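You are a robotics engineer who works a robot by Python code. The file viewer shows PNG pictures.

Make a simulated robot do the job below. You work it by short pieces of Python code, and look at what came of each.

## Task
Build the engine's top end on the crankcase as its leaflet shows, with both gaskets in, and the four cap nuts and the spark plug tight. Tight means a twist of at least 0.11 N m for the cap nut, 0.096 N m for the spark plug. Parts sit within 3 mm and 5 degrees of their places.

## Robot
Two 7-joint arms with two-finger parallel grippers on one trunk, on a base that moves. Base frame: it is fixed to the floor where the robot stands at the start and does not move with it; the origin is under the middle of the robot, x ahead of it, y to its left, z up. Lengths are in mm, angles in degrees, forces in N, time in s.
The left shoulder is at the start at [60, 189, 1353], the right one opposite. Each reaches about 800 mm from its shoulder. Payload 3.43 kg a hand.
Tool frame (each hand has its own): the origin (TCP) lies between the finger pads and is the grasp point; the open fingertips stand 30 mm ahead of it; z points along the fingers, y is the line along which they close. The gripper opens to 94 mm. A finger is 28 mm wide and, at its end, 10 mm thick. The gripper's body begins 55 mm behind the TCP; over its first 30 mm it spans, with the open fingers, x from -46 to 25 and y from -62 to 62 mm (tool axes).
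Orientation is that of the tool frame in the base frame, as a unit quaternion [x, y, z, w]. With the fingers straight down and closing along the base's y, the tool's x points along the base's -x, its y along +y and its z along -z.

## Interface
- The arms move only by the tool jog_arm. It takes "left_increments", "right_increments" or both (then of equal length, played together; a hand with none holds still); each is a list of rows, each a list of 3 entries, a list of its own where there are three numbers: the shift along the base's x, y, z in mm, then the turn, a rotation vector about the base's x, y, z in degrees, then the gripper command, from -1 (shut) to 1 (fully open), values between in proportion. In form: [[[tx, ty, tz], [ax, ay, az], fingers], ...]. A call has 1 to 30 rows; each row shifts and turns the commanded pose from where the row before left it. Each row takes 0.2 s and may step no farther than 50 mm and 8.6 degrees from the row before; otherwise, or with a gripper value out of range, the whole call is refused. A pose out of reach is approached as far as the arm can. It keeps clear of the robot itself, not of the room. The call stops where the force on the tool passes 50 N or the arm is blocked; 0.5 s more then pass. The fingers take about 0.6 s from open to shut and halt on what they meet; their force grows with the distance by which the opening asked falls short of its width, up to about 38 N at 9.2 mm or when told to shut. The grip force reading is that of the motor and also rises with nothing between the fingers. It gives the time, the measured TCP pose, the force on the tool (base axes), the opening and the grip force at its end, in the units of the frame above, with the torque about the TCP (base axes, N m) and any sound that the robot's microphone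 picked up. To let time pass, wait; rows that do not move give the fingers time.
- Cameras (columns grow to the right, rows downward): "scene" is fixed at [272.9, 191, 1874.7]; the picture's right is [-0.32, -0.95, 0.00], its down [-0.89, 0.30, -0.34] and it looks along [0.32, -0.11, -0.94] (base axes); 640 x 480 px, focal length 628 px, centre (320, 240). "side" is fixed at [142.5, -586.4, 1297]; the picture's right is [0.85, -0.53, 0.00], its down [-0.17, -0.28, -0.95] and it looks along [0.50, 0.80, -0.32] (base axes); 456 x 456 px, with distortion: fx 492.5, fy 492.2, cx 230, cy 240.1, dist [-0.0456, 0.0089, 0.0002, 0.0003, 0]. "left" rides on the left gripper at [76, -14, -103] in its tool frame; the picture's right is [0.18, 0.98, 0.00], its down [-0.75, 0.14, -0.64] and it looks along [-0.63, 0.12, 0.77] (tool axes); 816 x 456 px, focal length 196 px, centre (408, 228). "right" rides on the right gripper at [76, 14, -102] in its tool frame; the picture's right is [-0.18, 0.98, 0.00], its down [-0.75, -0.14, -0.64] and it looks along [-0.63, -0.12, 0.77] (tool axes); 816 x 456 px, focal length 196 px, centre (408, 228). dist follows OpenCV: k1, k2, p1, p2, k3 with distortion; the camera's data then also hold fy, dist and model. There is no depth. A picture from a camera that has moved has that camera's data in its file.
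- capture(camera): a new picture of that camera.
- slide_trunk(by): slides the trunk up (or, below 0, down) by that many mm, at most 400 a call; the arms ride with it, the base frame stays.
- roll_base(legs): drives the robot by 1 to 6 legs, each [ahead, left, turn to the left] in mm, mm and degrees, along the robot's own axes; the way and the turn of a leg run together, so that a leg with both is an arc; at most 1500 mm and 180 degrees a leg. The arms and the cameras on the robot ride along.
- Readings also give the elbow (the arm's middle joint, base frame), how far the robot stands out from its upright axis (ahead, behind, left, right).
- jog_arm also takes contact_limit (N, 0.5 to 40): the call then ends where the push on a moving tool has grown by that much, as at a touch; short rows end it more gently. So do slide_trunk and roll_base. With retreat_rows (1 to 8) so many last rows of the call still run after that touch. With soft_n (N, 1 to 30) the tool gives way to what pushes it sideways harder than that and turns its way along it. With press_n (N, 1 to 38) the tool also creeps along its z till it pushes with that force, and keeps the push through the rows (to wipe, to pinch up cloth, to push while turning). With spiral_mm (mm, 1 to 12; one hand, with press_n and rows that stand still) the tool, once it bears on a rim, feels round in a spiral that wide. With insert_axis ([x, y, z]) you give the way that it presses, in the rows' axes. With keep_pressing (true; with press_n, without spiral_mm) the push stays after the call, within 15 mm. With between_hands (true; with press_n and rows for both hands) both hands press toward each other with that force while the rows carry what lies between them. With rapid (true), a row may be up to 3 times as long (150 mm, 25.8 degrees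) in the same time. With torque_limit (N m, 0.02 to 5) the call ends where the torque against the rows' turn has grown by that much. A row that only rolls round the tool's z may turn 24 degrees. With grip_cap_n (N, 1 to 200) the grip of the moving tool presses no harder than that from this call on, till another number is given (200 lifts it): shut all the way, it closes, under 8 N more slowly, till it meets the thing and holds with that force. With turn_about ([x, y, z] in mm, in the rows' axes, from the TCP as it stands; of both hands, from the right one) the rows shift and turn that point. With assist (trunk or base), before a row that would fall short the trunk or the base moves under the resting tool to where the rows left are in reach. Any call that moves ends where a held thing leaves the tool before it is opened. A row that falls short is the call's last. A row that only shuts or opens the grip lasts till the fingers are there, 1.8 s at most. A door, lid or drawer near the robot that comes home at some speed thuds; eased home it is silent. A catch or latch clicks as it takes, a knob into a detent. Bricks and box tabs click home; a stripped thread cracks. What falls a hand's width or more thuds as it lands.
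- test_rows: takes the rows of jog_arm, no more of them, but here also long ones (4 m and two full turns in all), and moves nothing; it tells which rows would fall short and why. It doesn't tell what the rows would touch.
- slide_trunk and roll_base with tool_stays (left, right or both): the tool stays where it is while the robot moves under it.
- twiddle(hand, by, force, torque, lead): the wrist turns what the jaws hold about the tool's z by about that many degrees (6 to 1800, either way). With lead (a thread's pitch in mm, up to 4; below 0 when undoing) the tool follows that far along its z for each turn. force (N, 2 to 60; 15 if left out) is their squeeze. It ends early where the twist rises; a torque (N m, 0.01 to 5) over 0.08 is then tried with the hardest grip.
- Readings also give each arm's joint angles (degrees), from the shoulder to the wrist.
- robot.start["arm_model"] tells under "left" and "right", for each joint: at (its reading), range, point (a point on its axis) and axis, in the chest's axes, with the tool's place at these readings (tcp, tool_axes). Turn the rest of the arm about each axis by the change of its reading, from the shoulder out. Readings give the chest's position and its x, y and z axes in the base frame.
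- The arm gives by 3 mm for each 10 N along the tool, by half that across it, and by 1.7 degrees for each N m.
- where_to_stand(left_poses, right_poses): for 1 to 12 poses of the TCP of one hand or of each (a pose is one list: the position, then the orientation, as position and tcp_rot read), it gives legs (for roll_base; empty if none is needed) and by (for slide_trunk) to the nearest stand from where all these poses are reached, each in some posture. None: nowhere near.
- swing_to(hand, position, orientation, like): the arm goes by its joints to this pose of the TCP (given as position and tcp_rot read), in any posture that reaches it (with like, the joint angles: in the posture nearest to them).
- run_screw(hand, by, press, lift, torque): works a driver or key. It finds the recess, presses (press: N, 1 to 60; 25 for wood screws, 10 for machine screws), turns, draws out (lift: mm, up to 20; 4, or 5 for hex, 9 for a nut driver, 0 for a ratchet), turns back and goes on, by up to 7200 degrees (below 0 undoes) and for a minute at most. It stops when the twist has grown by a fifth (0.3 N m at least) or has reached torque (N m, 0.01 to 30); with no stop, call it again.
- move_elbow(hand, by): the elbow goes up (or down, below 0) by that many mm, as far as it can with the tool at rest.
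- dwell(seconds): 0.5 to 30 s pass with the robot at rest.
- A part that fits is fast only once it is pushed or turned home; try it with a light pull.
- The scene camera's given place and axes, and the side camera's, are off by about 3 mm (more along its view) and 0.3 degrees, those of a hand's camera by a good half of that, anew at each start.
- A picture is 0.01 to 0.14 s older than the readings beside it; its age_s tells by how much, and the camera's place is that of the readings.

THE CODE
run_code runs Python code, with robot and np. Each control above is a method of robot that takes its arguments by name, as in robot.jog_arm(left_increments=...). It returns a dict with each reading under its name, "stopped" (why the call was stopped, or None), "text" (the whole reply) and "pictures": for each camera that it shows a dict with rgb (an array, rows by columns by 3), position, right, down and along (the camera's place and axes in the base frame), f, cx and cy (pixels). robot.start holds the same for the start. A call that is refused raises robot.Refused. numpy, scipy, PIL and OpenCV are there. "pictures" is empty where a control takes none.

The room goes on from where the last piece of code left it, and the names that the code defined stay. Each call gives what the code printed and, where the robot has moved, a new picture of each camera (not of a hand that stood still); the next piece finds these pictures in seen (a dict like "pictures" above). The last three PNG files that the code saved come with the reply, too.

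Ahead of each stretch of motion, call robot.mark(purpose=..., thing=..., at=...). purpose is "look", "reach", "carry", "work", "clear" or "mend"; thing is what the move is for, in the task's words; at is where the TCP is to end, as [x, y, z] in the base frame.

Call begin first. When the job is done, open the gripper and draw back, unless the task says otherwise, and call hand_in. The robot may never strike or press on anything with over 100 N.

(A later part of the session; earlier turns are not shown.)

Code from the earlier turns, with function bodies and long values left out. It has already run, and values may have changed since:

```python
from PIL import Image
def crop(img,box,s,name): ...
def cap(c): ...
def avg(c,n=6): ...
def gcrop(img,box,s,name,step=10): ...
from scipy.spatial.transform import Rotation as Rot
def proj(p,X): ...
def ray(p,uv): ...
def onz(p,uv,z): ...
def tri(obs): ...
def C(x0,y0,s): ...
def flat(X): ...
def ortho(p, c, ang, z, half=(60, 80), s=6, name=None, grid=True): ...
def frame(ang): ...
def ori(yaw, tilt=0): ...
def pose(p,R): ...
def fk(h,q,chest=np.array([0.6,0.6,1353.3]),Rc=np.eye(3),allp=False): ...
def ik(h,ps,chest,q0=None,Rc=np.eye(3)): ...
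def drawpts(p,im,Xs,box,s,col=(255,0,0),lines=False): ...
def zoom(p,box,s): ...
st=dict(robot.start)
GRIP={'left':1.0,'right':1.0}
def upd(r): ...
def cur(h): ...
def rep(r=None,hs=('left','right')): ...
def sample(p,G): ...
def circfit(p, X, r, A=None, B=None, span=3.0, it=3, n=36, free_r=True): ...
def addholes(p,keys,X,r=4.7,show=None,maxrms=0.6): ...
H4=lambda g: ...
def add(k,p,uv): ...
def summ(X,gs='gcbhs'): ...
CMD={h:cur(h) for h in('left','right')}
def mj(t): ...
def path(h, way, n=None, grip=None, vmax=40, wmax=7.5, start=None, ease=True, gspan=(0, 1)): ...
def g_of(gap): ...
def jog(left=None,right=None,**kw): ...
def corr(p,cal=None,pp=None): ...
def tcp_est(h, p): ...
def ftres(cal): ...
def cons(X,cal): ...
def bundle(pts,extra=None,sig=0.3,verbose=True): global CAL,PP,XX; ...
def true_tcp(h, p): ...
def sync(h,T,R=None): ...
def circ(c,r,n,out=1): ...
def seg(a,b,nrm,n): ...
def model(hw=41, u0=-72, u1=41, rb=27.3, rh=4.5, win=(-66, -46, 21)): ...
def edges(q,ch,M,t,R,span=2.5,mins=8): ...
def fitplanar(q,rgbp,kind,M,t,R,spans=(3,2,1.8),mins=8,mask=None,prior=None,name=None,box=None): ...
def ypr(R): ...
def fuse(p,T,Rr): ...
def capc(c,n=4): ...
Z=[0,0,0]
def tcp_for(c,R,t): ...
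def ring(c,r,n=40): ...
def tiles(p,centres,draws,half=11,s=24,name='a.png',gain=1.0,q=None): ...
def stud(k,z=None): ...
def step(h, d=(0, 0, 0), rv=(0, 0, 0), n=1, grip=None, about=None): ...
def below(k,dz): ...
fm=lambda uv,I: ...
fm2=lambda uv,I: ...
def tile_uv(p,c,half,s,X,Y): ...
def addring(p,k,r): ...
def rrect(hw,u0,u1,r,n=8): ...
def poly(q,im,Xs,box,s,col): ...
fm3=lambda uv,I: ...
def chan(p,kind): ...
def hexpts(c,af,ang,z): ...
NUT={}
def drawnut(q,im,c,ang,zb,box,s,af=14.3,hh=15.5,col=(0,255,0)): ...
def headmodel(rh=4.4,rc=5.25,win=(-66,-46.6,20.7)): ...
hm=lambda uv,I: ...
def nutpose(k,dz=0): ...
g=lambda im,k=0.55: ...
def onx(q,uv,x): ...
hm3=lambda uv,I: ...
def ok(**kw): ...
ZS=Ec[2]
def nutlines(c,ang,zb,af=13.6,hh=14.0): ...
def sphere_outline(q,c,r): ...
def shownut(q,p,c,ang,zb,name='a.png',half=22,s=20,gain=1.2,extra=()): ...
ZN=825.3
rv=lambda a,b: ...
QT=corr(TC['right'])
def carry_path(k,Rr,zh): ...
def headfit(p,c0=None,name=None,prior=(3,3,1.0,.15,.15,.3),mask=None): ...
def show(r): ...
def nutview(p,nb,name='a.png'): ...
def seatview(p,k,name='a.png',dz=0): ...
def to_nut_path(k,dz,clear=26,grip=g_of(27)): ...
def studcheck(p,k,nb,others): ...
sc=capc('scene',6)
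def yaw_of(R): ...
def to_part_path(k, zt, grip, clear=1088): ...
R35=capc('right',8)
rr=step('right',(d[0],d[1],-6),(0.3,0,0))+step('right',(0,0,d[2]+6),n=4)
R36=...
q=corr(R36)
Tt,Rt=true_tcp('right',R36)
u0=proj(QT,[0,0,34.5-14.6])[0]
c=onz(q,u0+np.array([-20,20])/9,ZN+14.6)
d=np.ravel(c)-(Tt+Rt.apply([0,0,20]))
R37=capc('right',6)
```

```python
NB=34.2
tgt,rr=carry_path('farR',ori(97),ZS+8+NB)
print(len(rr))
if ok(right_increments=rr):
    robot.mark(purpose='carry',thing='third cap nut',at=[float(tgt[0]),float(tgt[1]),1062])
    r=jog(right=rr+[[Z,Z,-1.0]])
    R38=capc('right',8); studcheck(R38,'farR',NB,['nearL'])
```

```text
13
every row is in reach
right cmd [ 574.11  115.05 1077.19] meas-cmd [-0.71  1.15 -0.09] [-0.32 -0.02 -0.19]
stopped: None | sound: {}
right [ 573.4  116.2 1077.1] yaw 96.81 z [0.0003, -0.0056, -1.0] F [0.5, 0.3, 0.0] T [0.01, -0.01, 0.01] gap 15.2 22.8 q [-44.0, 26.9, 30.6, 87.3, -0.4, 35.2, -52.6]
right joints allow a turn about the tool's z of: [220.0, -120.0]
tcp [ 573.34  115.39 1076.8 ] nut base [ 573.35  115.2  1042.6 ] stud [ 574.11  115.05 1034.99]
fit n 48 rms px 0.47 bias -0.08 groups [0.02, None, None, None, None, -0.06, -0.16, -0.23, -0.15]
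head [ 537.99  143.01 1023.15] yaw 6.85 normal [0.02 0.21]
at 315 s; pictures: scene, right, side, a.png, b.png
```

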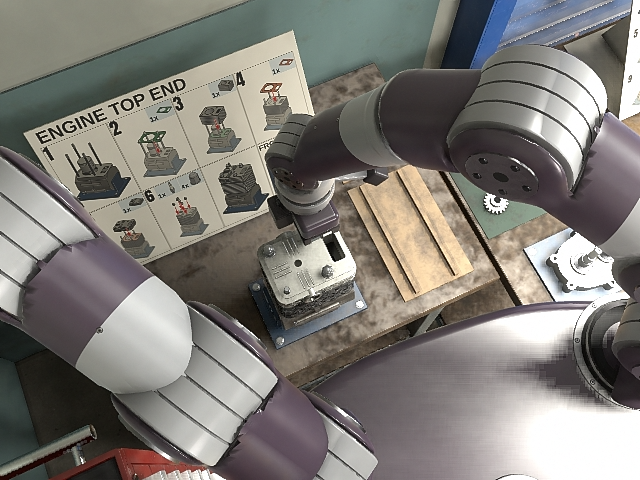

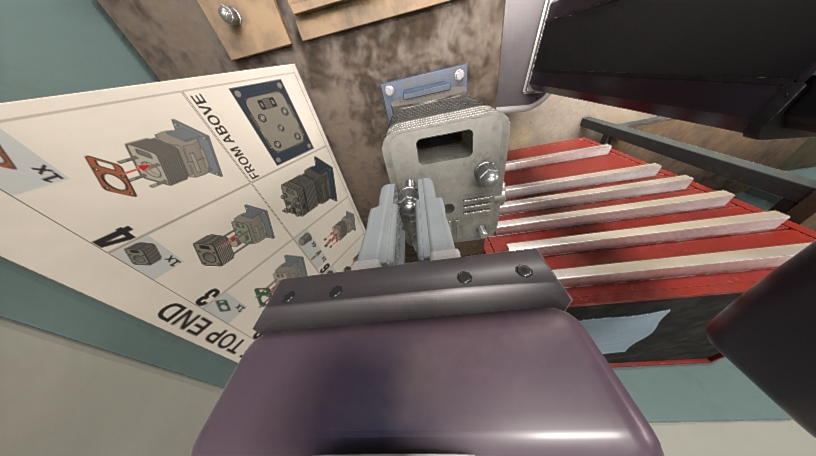

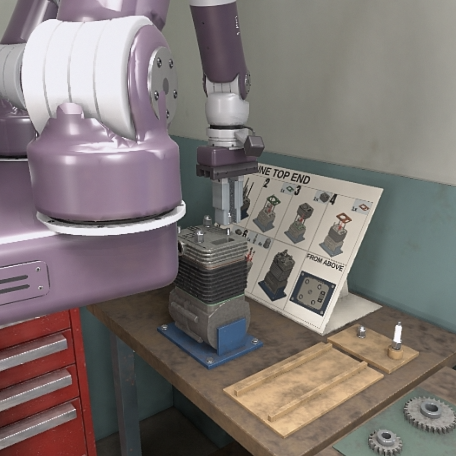

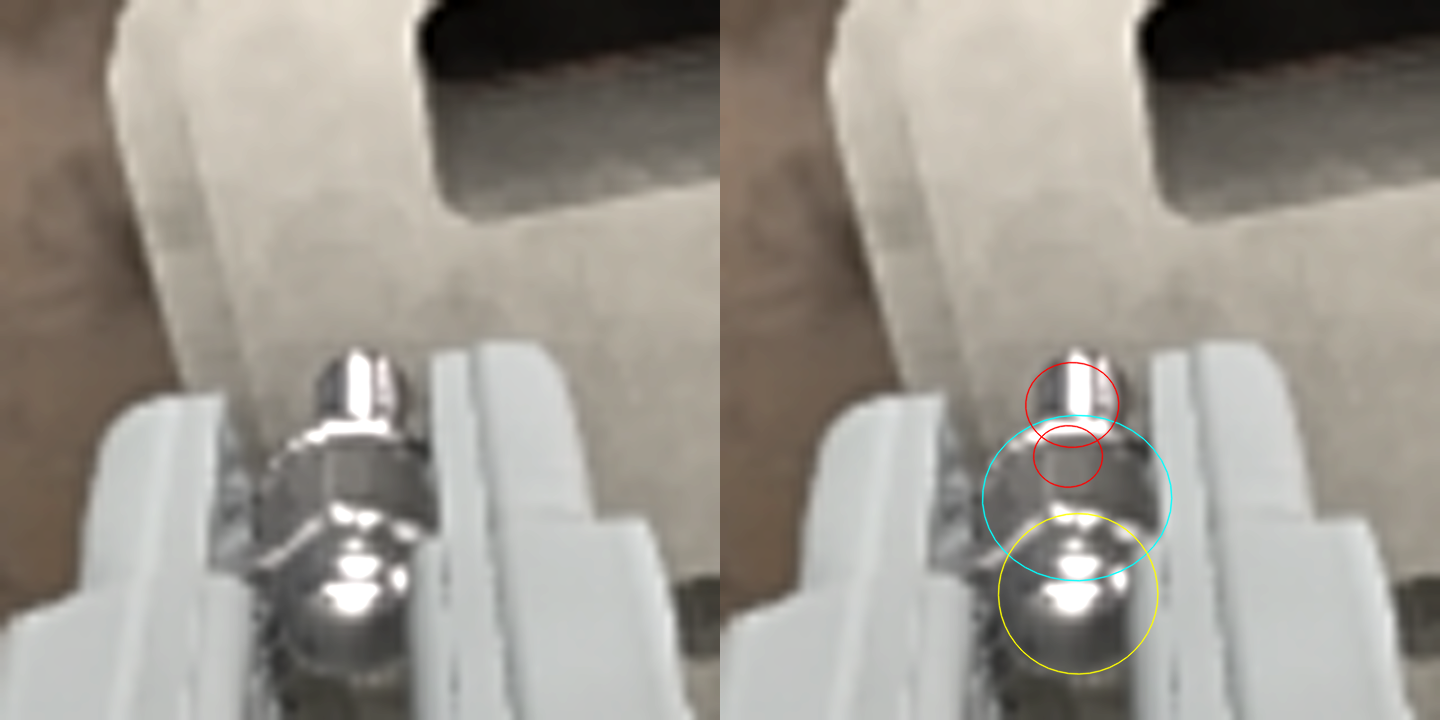

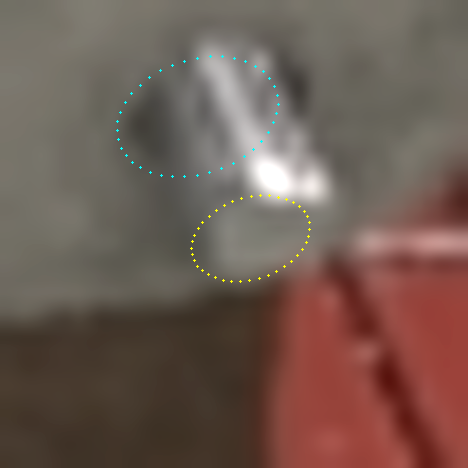

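```python
rr=step('right',(-0.6,0.6,-3),(0.25,0,0))+step('right',(0,0,-14.5),n=9)
r=jog(right=rr,contact_limit=4)
R39=capc('right',6); Tt,Rt=true_tcp('right',R39); t,R=headfit(R39,prior=(3,3,3,.15,.15,.3)); print(Tt,Tt-t)
nutview(R39,NB)
```

```text
right cmd [ 574.   114.3 1062.8] meas-cmd [0. 0. 0.] [0. 0. 0.]
stopped: stopped in row 10 (right hand): the force on the tool changed by as much as was asked; the commanded pose now lies on the row's line, as far along as the tool got | sound: {}
right [ 574.   114.3 1062.8] yaw 96.73 z [0.0027, 0.003, -1.0] F [1.2, -1.6, 0.8] T [-0.01, -0.03, 0.03] gap 15.2 22.9 q [-43.9, 28.3, 31.6, 86.9, 0.1, 32.8, -52.9]
right joints allow a turn about the tool's z of: [220.0, -120.0]
stopped in row 10 (right hand): the force on the tool changed by as much as was asked; the commanded pose now lies on the row's line, as far along as the tool got
fit n 48 rms px 0.51 bias -0.20 groups [-0.08, None, None, None, None, -0.15, -0.2, -0.31, -0.19]
[ 573.6   115.42 1062.25] [ 34.79 -27.93  38.67]
at 318 s; pictures: scene, right, side, a.png
```

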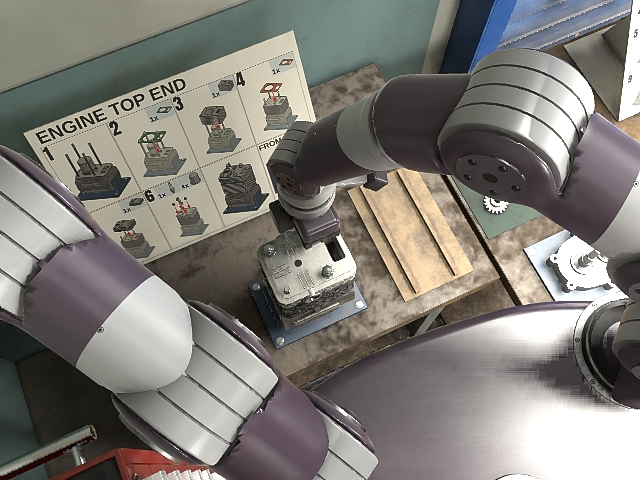

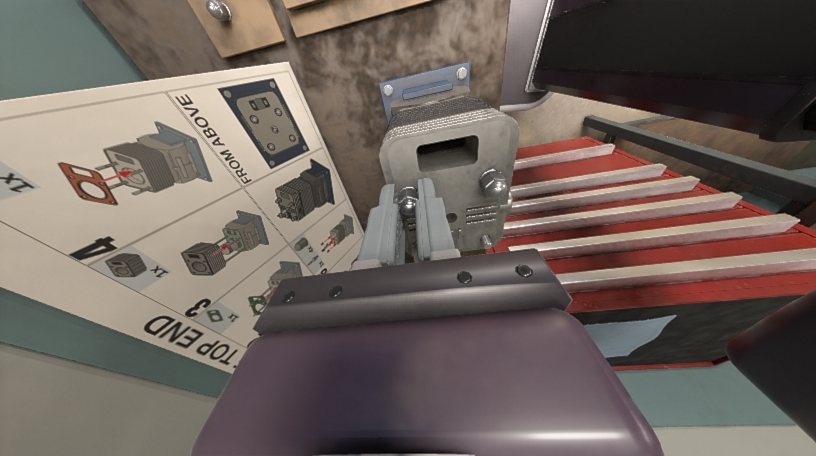

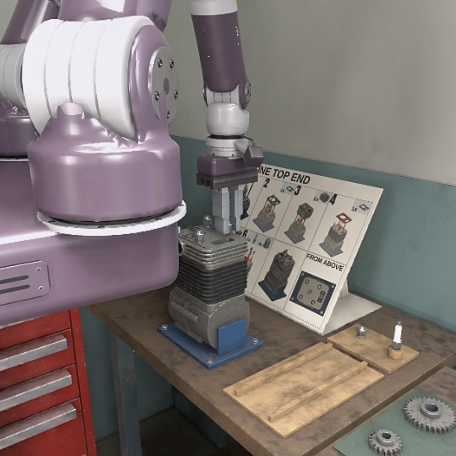

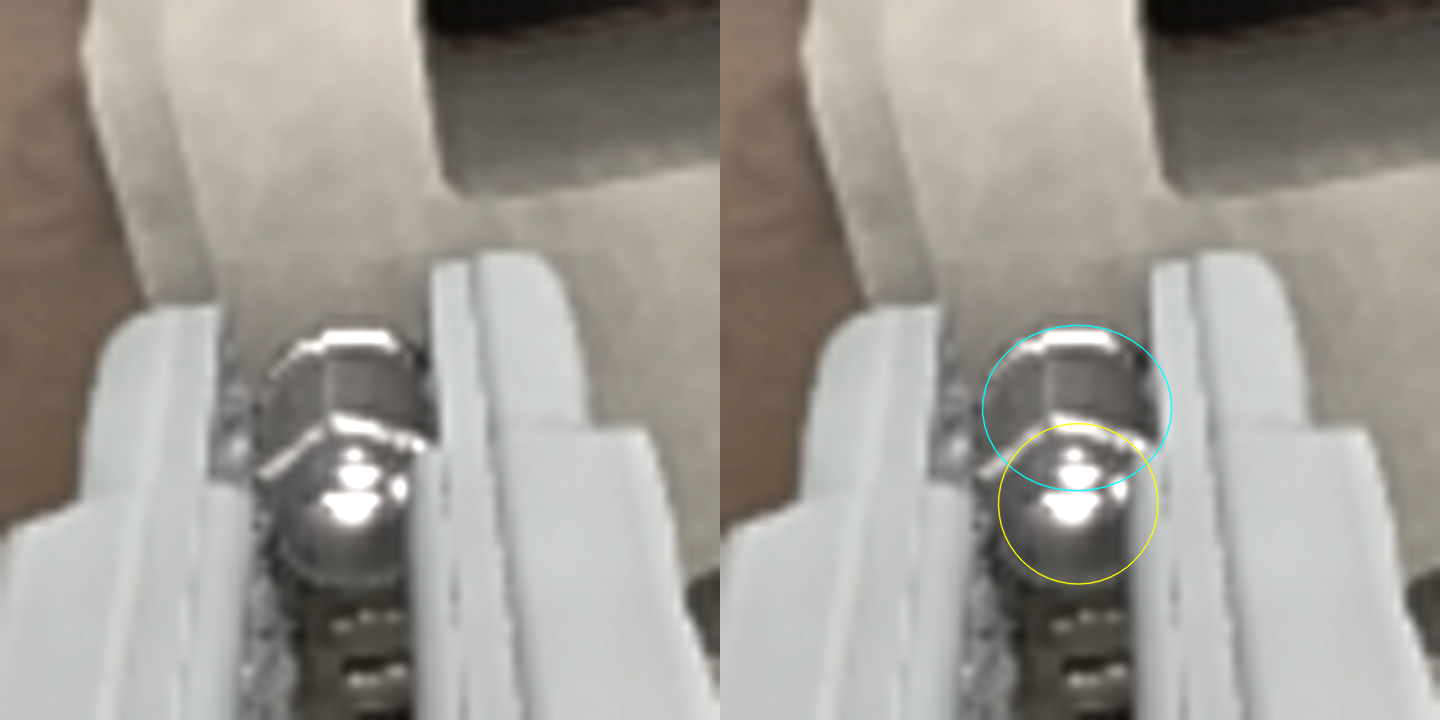

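```python
def screw(k,torque=0.15,lead=0.8,by=1800,maxcalls=2):
    tot=0
    for i in range(maxcalls):
        r=upd(robot.twiddle(hand='right',by=by if i==0 else 720,lead=lead if i==0 else 0.4,torque=torque)); show(r)
        sync('right',*cur('right')); GRIP['right']=g_of(st['right_finger_gap']); tot+=r['fingers rolled']
        if r['stopped'] or cur('right')[0][2]<1056.5: break
    print('total',tot,'|',r['stopped']); return r
robot.mark(purpose='work',thing='third cap nut',at=[574,115,1058])
r=screw('farR')
R40=capc('right',6); print(true_tcp('right',R40)[0]); seatview(R40,'farR')
```

```text
time_s: 383.9
right_position: [574.1, 114.4, 1059.1]
right_tcp_rot: [0.787, 0.616, 0.0, 0.001]
right_wrist_force: [0.4, -0.3, -0.4]
right_mean force: [-0.38, -0.08, 0.03]
right_ft_torque: [0.01, -0.03, -0.01]
right_finger_gap: 25.1
right_finger_force: 0.0
right_joint angles: [-43.8, 28.4, 32.3, 86.5, -0.2, 32.7, 147.9]
chest position: [220.5, 21.8, 1286.1]
fingers rolled: 1280.0
strokes: 8
time_s: 413.0
right_position: [572.9, 115.3, 1060.1]
right_tcp_rot: [-0.253, 0.968, -0.001, 0.001]
right_wrist_force: [0.5, 0.0, -0.4]
right_mean force: [0.15, -0.14, -0.06]
right_ft_torque: [0.02, -0.01, 0.02]
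right_finger_gap: 25.5
right_finger_force: 0.0
right_joint angles: [-43.9, 28.6, 31.6, 87.1, -0.2, 32.5, 14.8]
chest position: [220.5, 21.9, 1286.1]
fingers rolled: 184.0
strokes: 4
stopped: the twist at the wrist rose to the torque asked for
total 1464.0 | the twist at the wrist rose to the torque asked for
[ 573.05  115.36 1060.33]
fit n 48 rms px 0.13 bias -0.26 groups [-0.22, None, None, None, None, -0.16, -0.17, -0.24, -0.15]
at 413 s; pictures: scene, right, side, a.png
```

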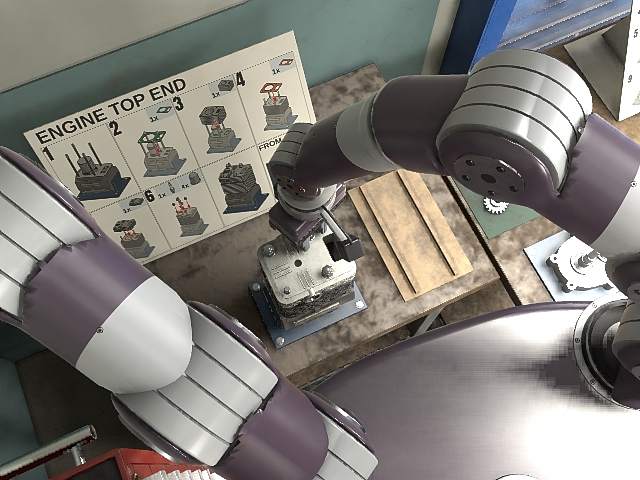

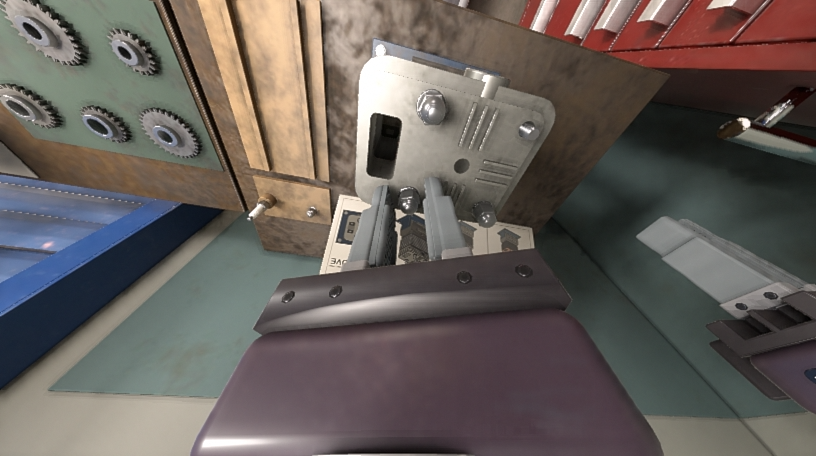

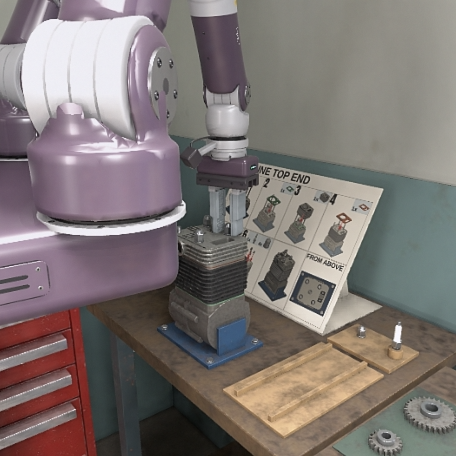

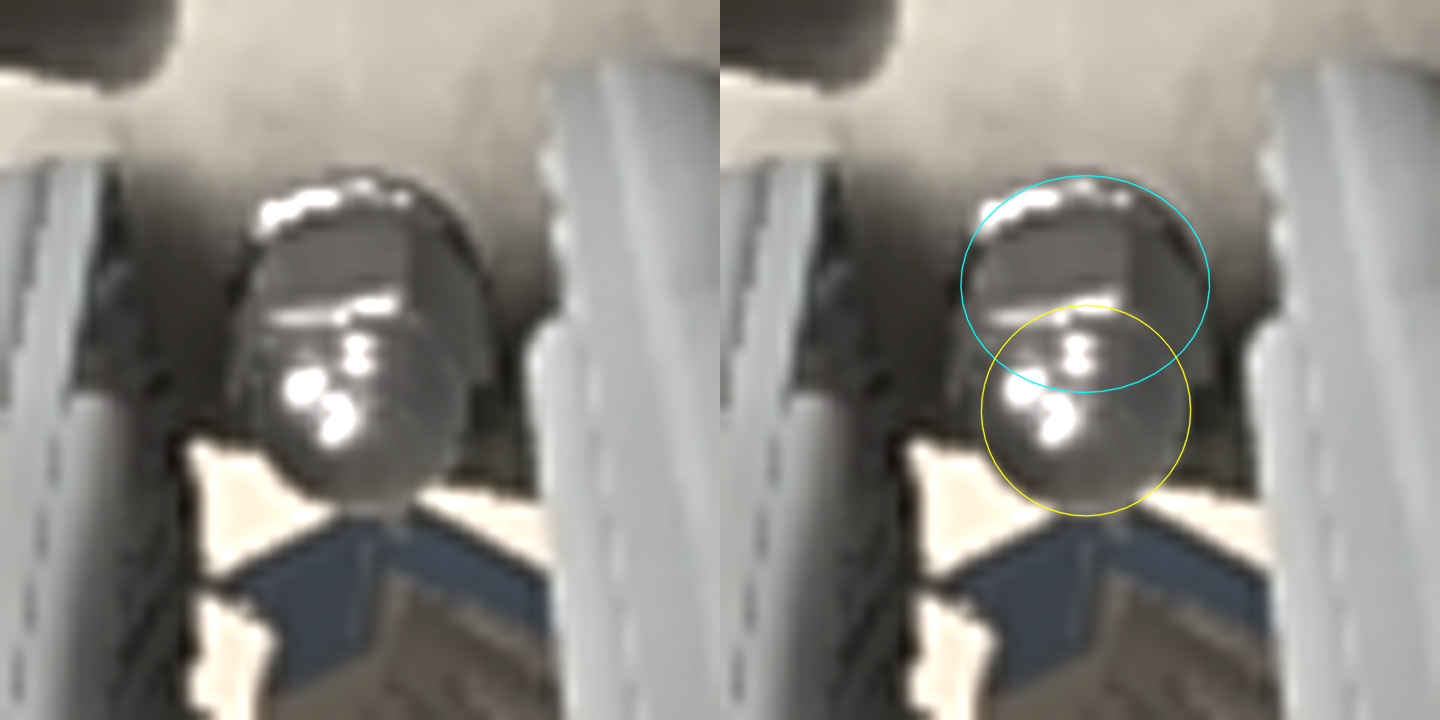

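```python
p0,R0_=CMD['right']; pn,Rn=nutpose('n2'); pn=pn+[0.5,0,0]; pn[2]=ZN+34.5+22
y0=yaw_of(R0_); y1=yaw_of(Rn); print(y0,y1)
way=[(np.array([p0[0],p0[1],1088]),ori(y0+5)),(np.array([620,55,1088]),ori(y0+0.4*(y1-y0))),(np.array([705,-15,1050]),ori(y1-8)),(np.array([768,-32,965]),Rn),(pn,Rn)]
rr=path('right',way,vmax=36,grip=g_of(27),gspan=(0.3,0.6))
E0,E1=np.array([729,24,819.]),np.array([877,39,1081.])
def leafclear(p,R):
    # least distance of the hand's outline to the leaflet (a plane reaching to +y from its right edge)
    pts=[[x,y,z] for x in(-46,25) for y in np.linspace(-62,62,9) for z in(-55,-70,-85,-110,-140)]+[[x,y,z] for x in(-14,14) for y in(-24,24) for z in(30,0,-30)]
    X=p+R.apply(pts); e=(E1-E0)/np.linalg.norm(E1-E0); L=np.linalg.norm(E1-E0)
    w=np.array([-0.1,1,0.]); w-=e*(w@e); w/=np.linalg.norm(w)
    D=X-E0; a=np.clip(D@e,0,L); b=np.clip(D@w,0,400)
    return np.linalg.norm(D-np.outer(a,e)-np.outer(b,w),axis=1).min()
p,R=CMD['right']
for w in rr:
    p=p+np.array(w[0]); R=Rot.from_rotvec(np.radians(w[1]))*R; print(p.round(0),round(yaw_of(R)),round(leafclear(p,R),1))
print(leafclear(p-[0,0,23],R))
ok(right_increments=rr+step('right',(0,0,-24),n=3))
```

```text
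29.294650710841637 87.5
[ 573.  115. 1078.] 32 219.9
[ 574.  113. 1088.] 37 222.9
[ 595.   85. 1088.] 45 205.4
[ 622.   53. 1088.] 53 183.2
[ 647.   27. 1082.] 62 160.4
[ 674.    4. 1069.] 70 133.8
[ 701.  -13. 1053.] 78 107.1
[ 727.  -23. 1030.] 82 76.7
[753. -30. 996.] 85 43.9
[769. -32. 960.] 88 24.4
[778. -30. 923.] 88 19.2
[781. -26. 896.] 88 12.7
[782. -23. 882.] 88 9.3
6.756683183780437
every row is in reach
at 413 s; pictures: scene, side
```

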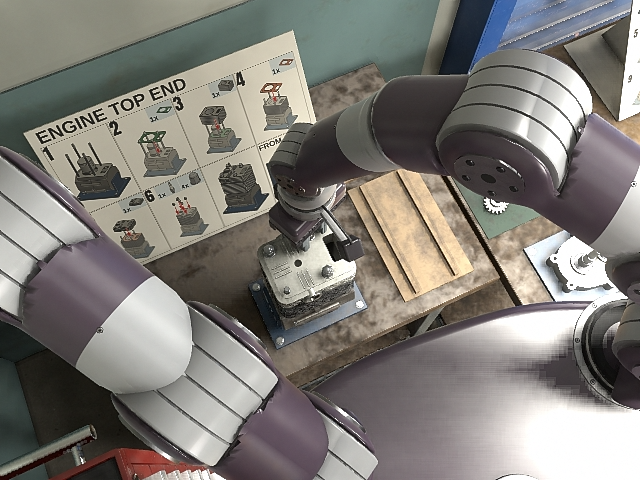

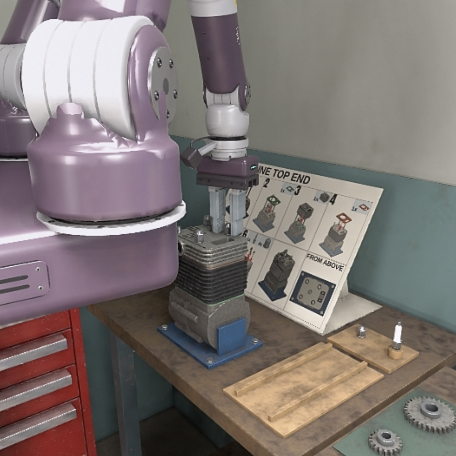

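```python
rr=path('right',way,vmax=31,grip=g_of(27),gspan=(0.3,0.6))
last=rr[-1]; rr=rr[:-1]+[[(np.array(last[0])*f).tolist(),(np.array(last[1])*f).tolist(),last[2]] for f in(0.65,0.35)]
if ok(right_increments=rr):
    robot.mark(purpose='reach',thing='fourth cap nut',at=[781.5,-23.2,859.8])
    r=jog(right=rr)
    R41=capc('right',8); print(true_tcp('right',R41)[0]); print(NUT['n2'])
    shownut(corr(R41),R41,NUT['n2'],NUT['n2'][2],ZN,s=16)
```

```text
every row is in reach
right cmd [781.58 -23.21 881.8 ] meas-cmd [ 0.82 -2.29 -1.6 ] [ 0.16 -0.   -0.42]
stopped: None | sound: {}
right [782.4 -25.5 880.2] yaw 87.08 z [0.0001, 0.0028, -1.0] F [-0.2, 0.2, 1.9] T [-0.03, 0.01, 0.0] gap 26.9 0.0 q [-15.8, 81.2, 14.7, 40.7, 0.3, 43.3, -71.5]
right joints allow a turn about the tool's z of: [240.0, -100.0]
[782.88 -25.02 880.59]
[781.08 -23.21  27.    13.81 839.88]
at 417 s; pictures: scene, right, side, a.png
```

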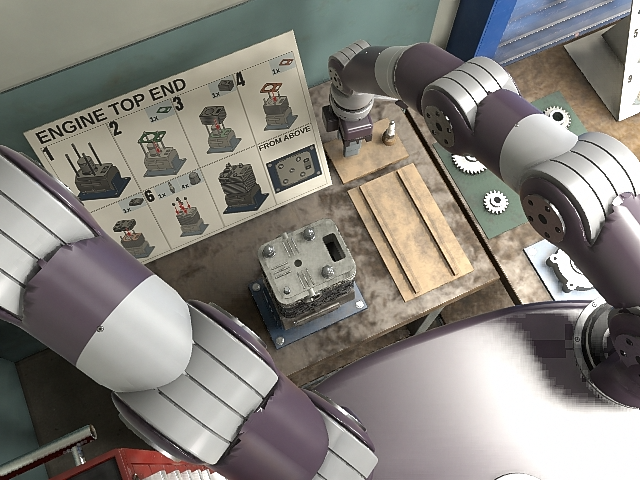

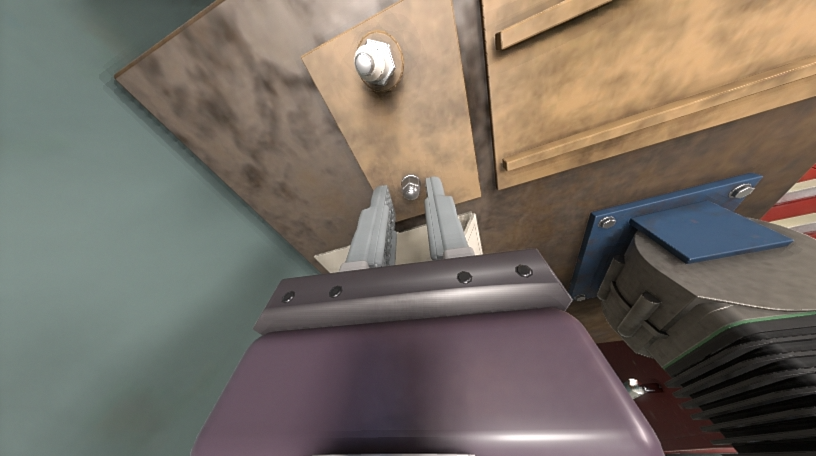

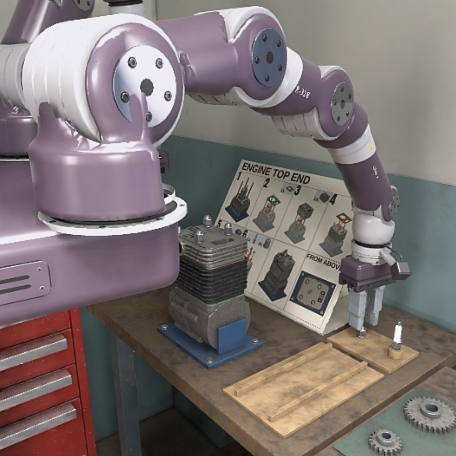

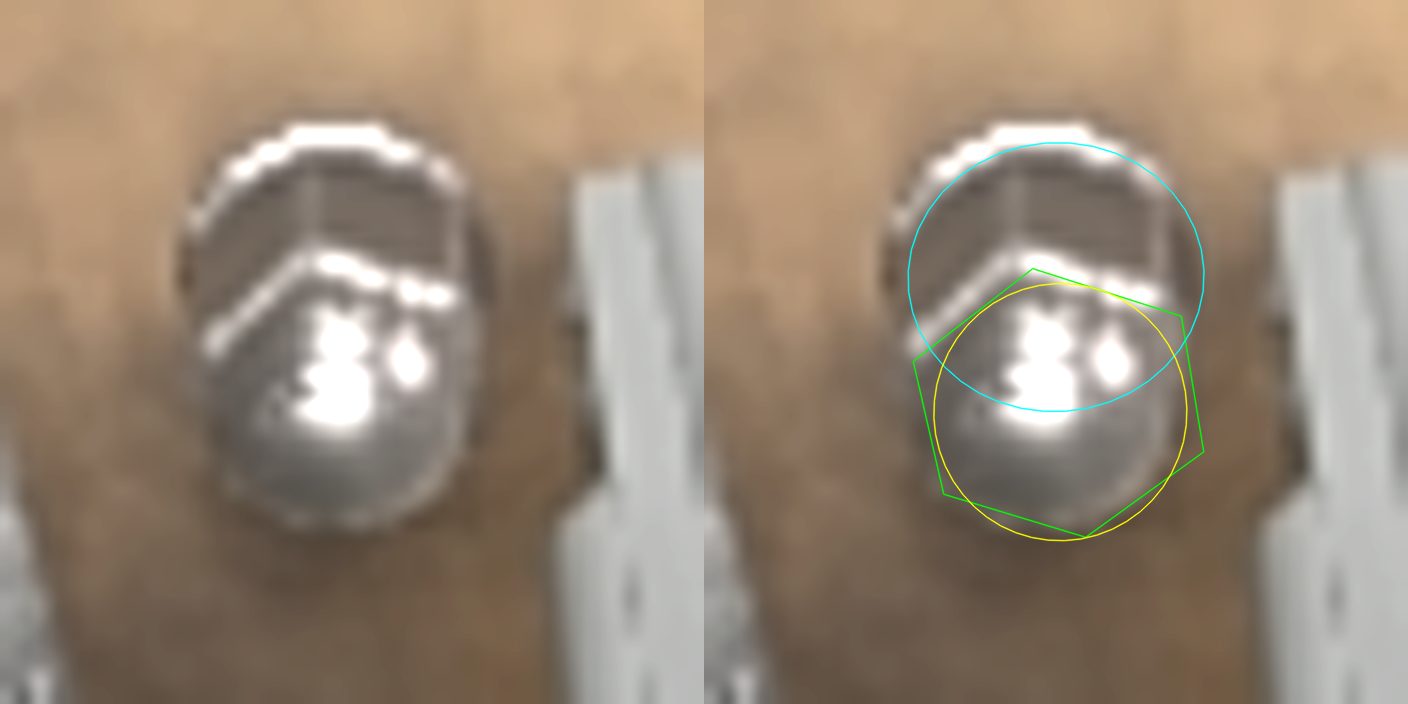

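```python
S1=capc('scene',6); D1=capc('side',6)
a=np.clip(zoom(sc,(280,70,420,210),5)*1.2,0,255).astype(np.uint8); b=np.clip(zoom(S1,(280,70,420,210),5)*1.2,0,255).astype(np.uint8)
Image.fromarray(np.hstack([a,b])).save('a.png')
gcrop(D1['rgb'],(310,200,430,370),6,'b.png')
import cv2
g0=cv2.cvtColor(sc['rgb'].astype(np.uint8),cv2.COLOR_RGB2GRAY).astype(np.float32); g1=cv2.cvtColor(S1['rgb'].astype(np.uint8),cv2.COLOR_RGB2GRAY).astype(np.float32)
print(cv2.phaseCorrelate(g0[50:170,170:300],g1[50:170,170:300]))
```

```text
((0.494912604215628, 0.004895804247453839), 0.9669706467640252)
at 417 s; pictures: a.png, b.png
```

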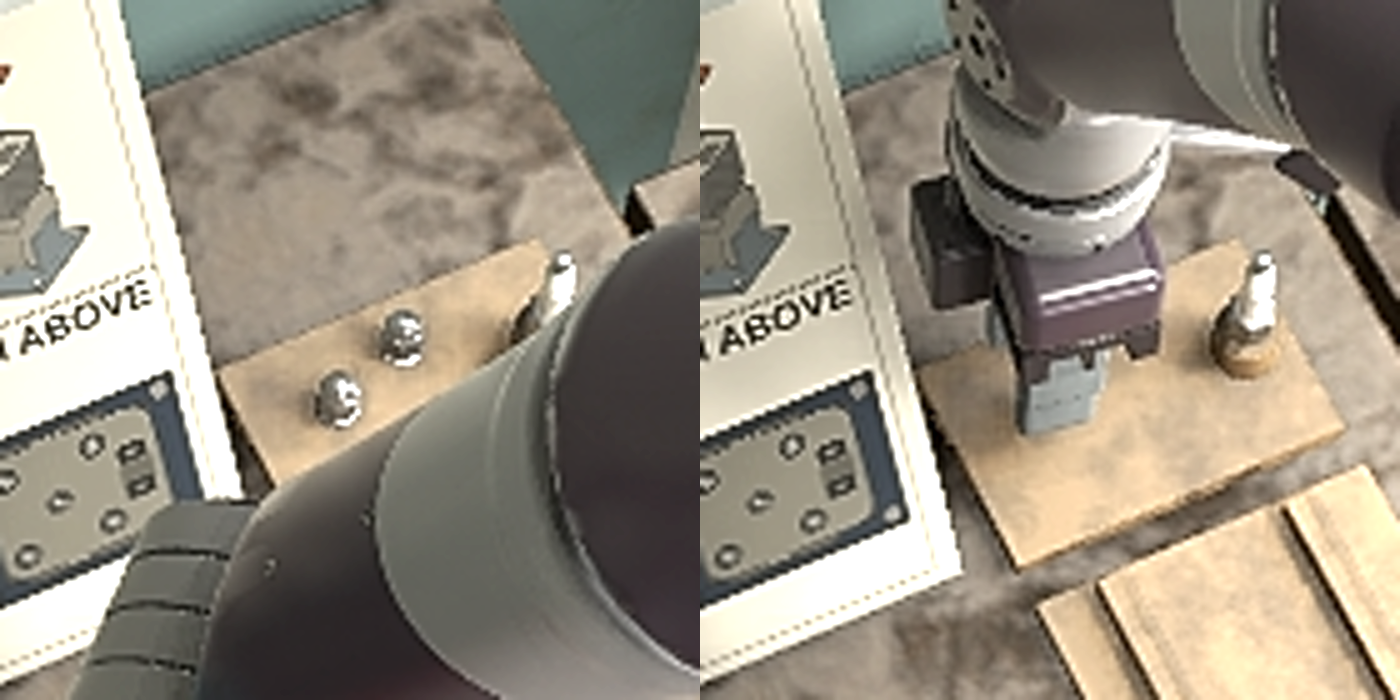

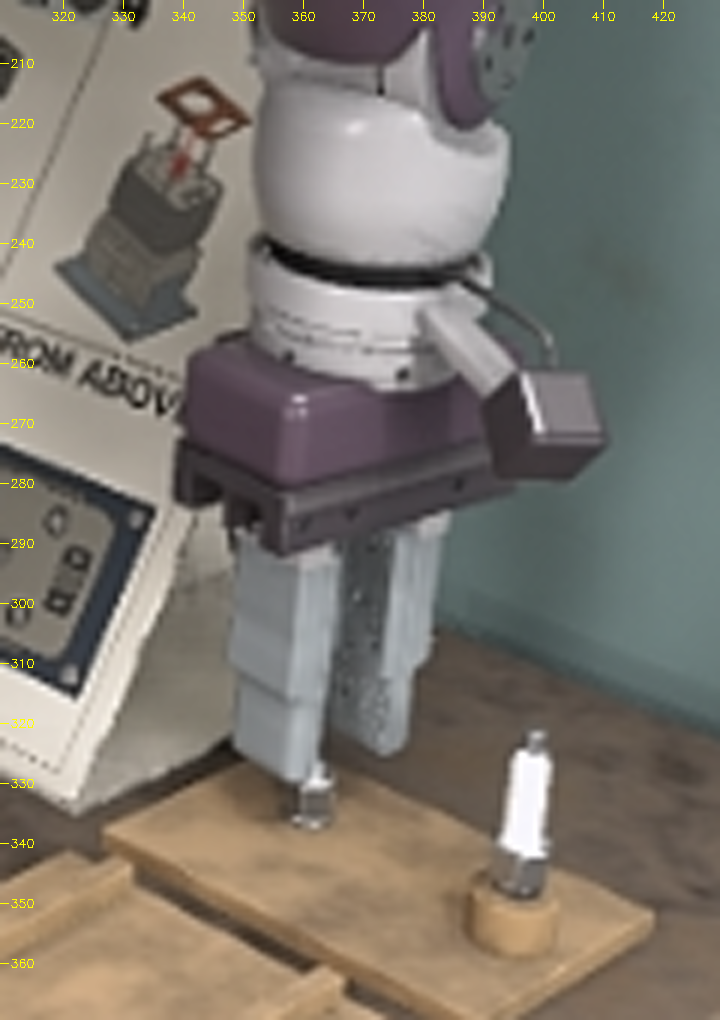

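```python
d=np.array([781.2,-23.6,859.8])-CMD['right'][0]
rr=step('right',(d[0],d[1],-6))+step('right',(0,0,d[2]+6),n=4)
r=jog(right=rr,contact_limit=5)
R42=capc('right',6); print(true_tcp('right',R42)[0]); nutview(R42,34.5)
```

```text
right cmd [781.2 -23.6 859.8] meas-cmd [-0.6 -0.4  0.5] [ 0.16 -0.   -0.5 ]
stopped: None | sound: {}
right [780.6 -24.  860.3] yaw 87.00 z [0.0001, 0.0028, -1.0] F [0.4, 0.9, -0.5] T [0.01, 0.0, -0.01] gap 26.9 0.1 q [-15.9, 85.7, 13.4, 37.6, 0.3, 43.2, -71.4]
right joints allow a turn about the tool's z of: [240.0, -100.0]
[780.39 -24.12 860.09]
at 418 s; pictures: scene, right, side, a.png
```

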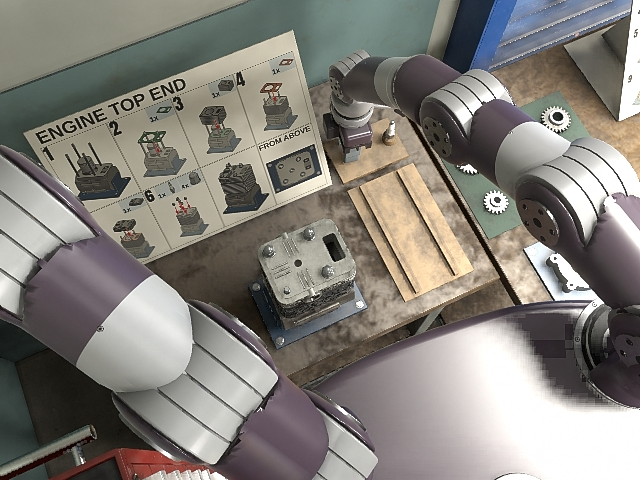

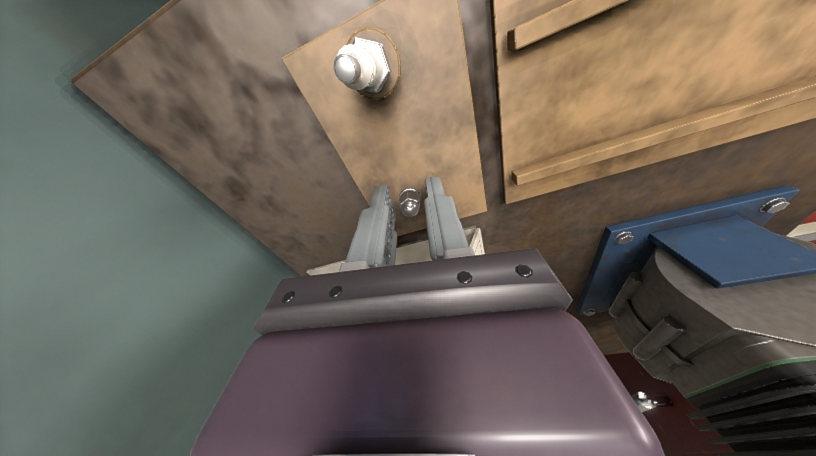

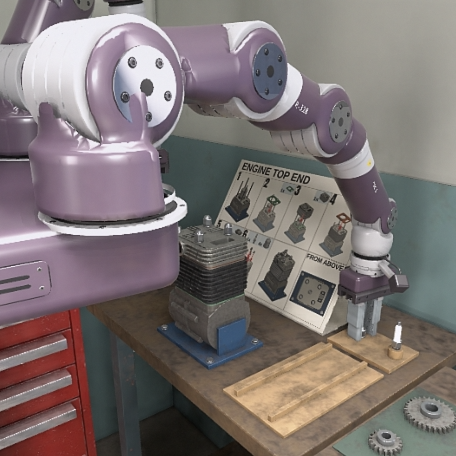

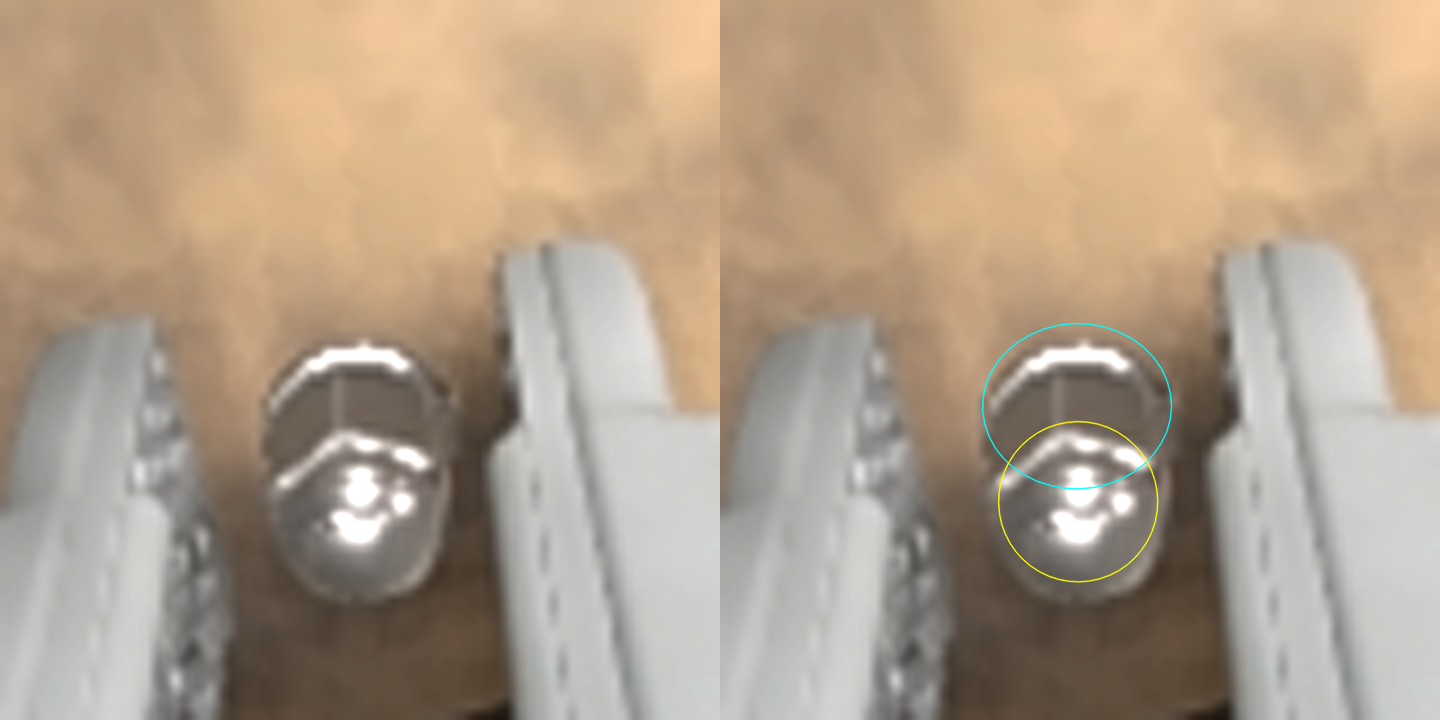

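```python
r=jog(right=step('right',(0.2,1.6,-0.2),n=1)+[[Z,Z,-1.0]],grip_cap_n=25)
R43=capc('right',6); print(true_tcp('right',R43)[0]); nutview(R43,34.5)
```

```text
right cmd [781.4 -22.  859.6] meas-cmd [-0.6 -0.3  0.2] [ 0.49  0.15 -0.58]
stopped: None | sound: {}
right [780.8 -22.3 859.8] yaw 86.92 z [-0.0026, 0.0086, -1.0] F [-0.2, -0.5, -0.1] T [0.05, 0.01, 0.04] gap 15.1 24.2 q [-16.0, 86.5, 12.8, 36.9, 0.7, 43.8, -71.5]
right joints allow a turn about the tool's z of: [240.0, -100.0]
[782.17 -21.75 859.89]
at 420 s; pictures: scene, right, side, a.png
```

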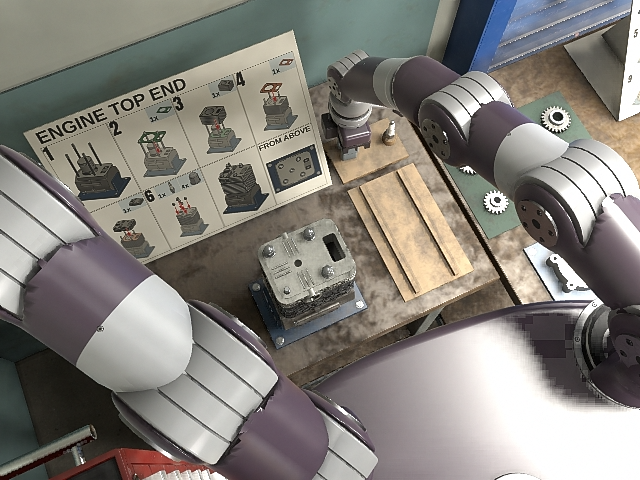

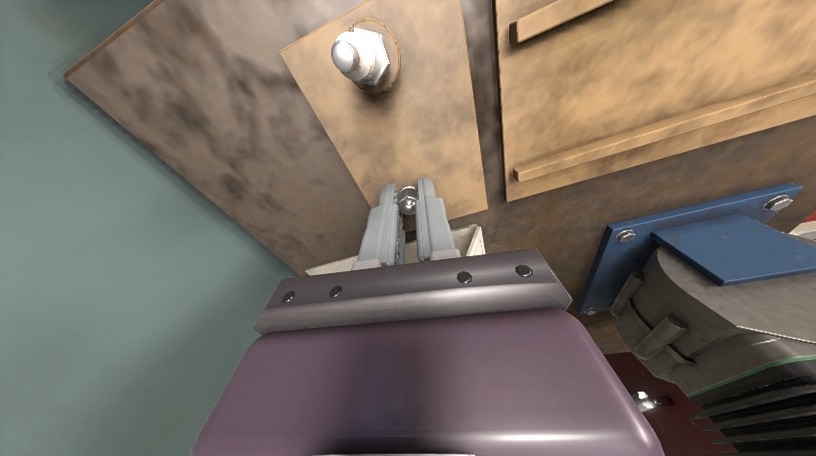

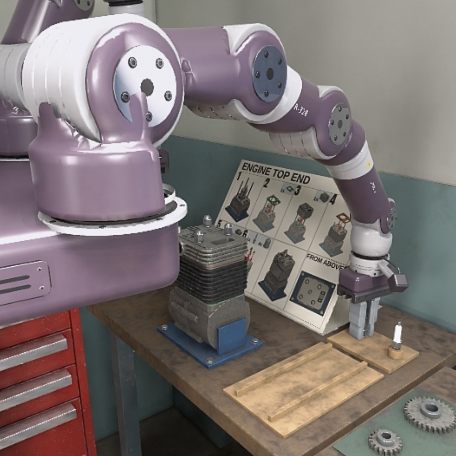

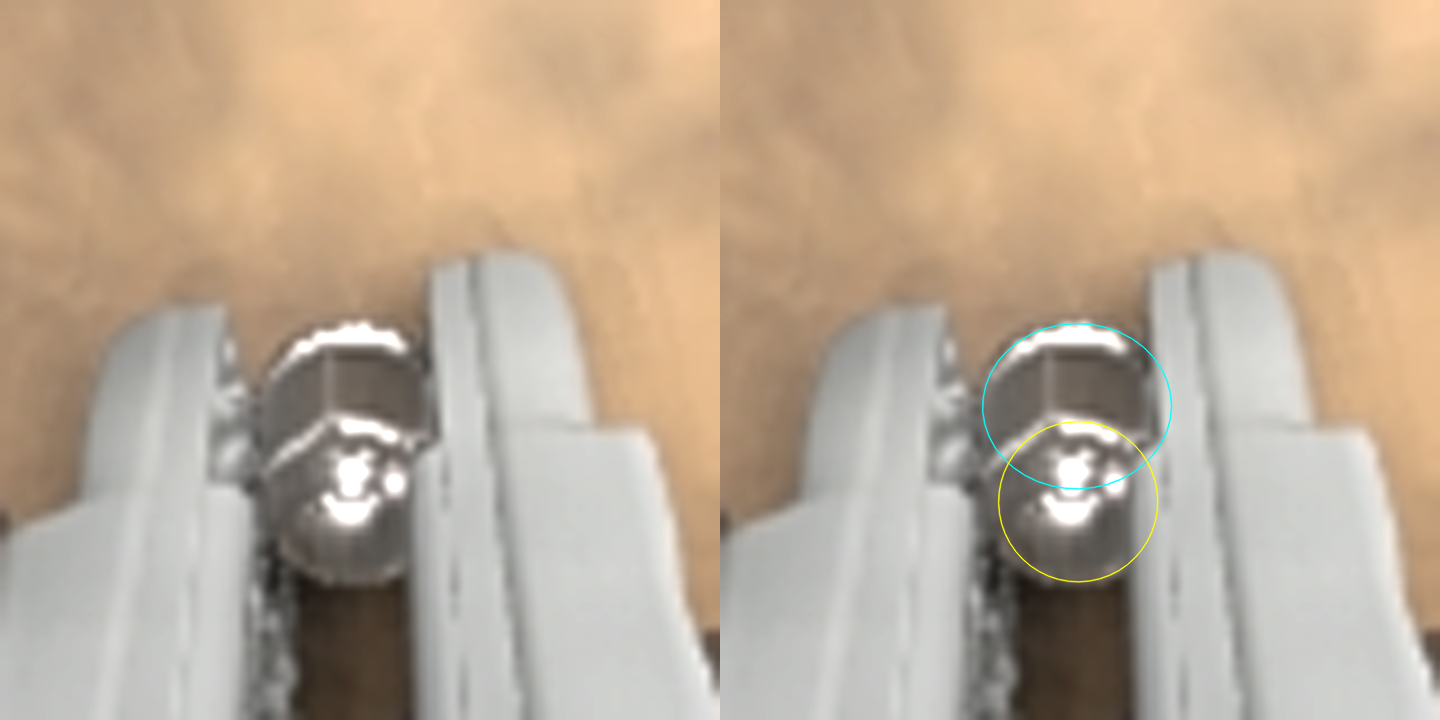

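```python
NB=34.5
p0,R0_=CMD['right']; s_=stud('nearL'); zh=ZS+8+NB; tgt=np.array([s_[0],s_[1],zh]); Rr=ori(97)
way=[(p0+[0,-2,28],R0_),(p0+[-16,-8,105],R0_),(np.array([665,15,zh+8]),ori(93)),(np.array([545,130,zh+20]),Rr),(tgt,Rr)]
rr=path('right',way,vmax=36)
last=rr[-1]; rr=rr[:-1]+[[(np.array(last[0])*f).tolist(),(np.array(last[1])*f).tolist(),last[2]] for f in(0.65,0.35)]
p,R=CMD['right']; lc=[]
for w in rr:
    p=p+np.array(w[0]); R=Rot.from_rotvec(np.radians(w[1]))*R; lc.append(leafclear(p,R)); print(p.round(0),round(lc[-1],1))
print(cur('left')[0], cur('left')[0]+cur('left')[1].apply([76,-14,-103]))
if min(lc)>6 and ok(right_increments=rr):
    robot.mark(purpose='carry',thing='fourth cap nut',at=[float(tgt[0]),float(tgt[1]),1062])
    r=jog(right=rr)
    R44=capc('right',8); studcheck(R44,'nearL',NB,[])
```

```text
[781. -23. 871.] 8.6
[781. -25. 895.] 11.3
[775. -28. 931.] 17.7
[766. -30. 964.] 24.4
[751. -27. 996.] 44.1
[ 730.  -19. 1030.] 76.0
[ 706.   -7. 1059.] 106.0
[ 680.    6. 1079.] 135.9
[ 656.   21. 1087.] 159.6
[ 631.   41. 1091.] 181.6
[ 605.   67. 1094.] 203.7
[ 579.   95. 1096.] 225.2
[ 553.  122. 1097.] 245.3
[ 529.  146. 1093.] 261.9
[ 513.  162. 1083.] 269.1
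[ 508.  167. 1079.] 271.3
[ 506.  169. 1077.] 272.5
[ 538.6  374.4 1039.8] [ 464.97  361.91 1144.7 ]
every row is in reach
right cmd [ 505.51  169.42 1077.49] meas-cmd [ 0.09 -1.52  0.61] [ 0.24  0.1  -0.35]
stopped: None | sound: {}
right [ 505.6  167.9 1078.1] yaw 96.65 z [-0.0017, 0.0042, -1.0] F [-0.6, 0.6, -0.3] T [0.02, 0.01, 0.01] gap 15.1 23.4 q [-55.8, 25.7, 31.6, 87.8, 0.5, 34.6, -41.4]
right joints allow a turn about the tool's z of: [210.0, -130.0]
tcp [ 505.56  168.31 1078.07] nut base [ 505.47  168.49 1043.57] stud [ 505.51  169.42 1034.99]
fit n 48 rms px 0.11 bias -0.31 groups [-0.21, None, None, None, None, -0.15, -0.16, -0.17, -0.18]
head [ 538.91  143.15 1024.17] yaw 6.67 normal [0.01 0.03]
at 423 s; pictures: scene, right, side, a.png
```

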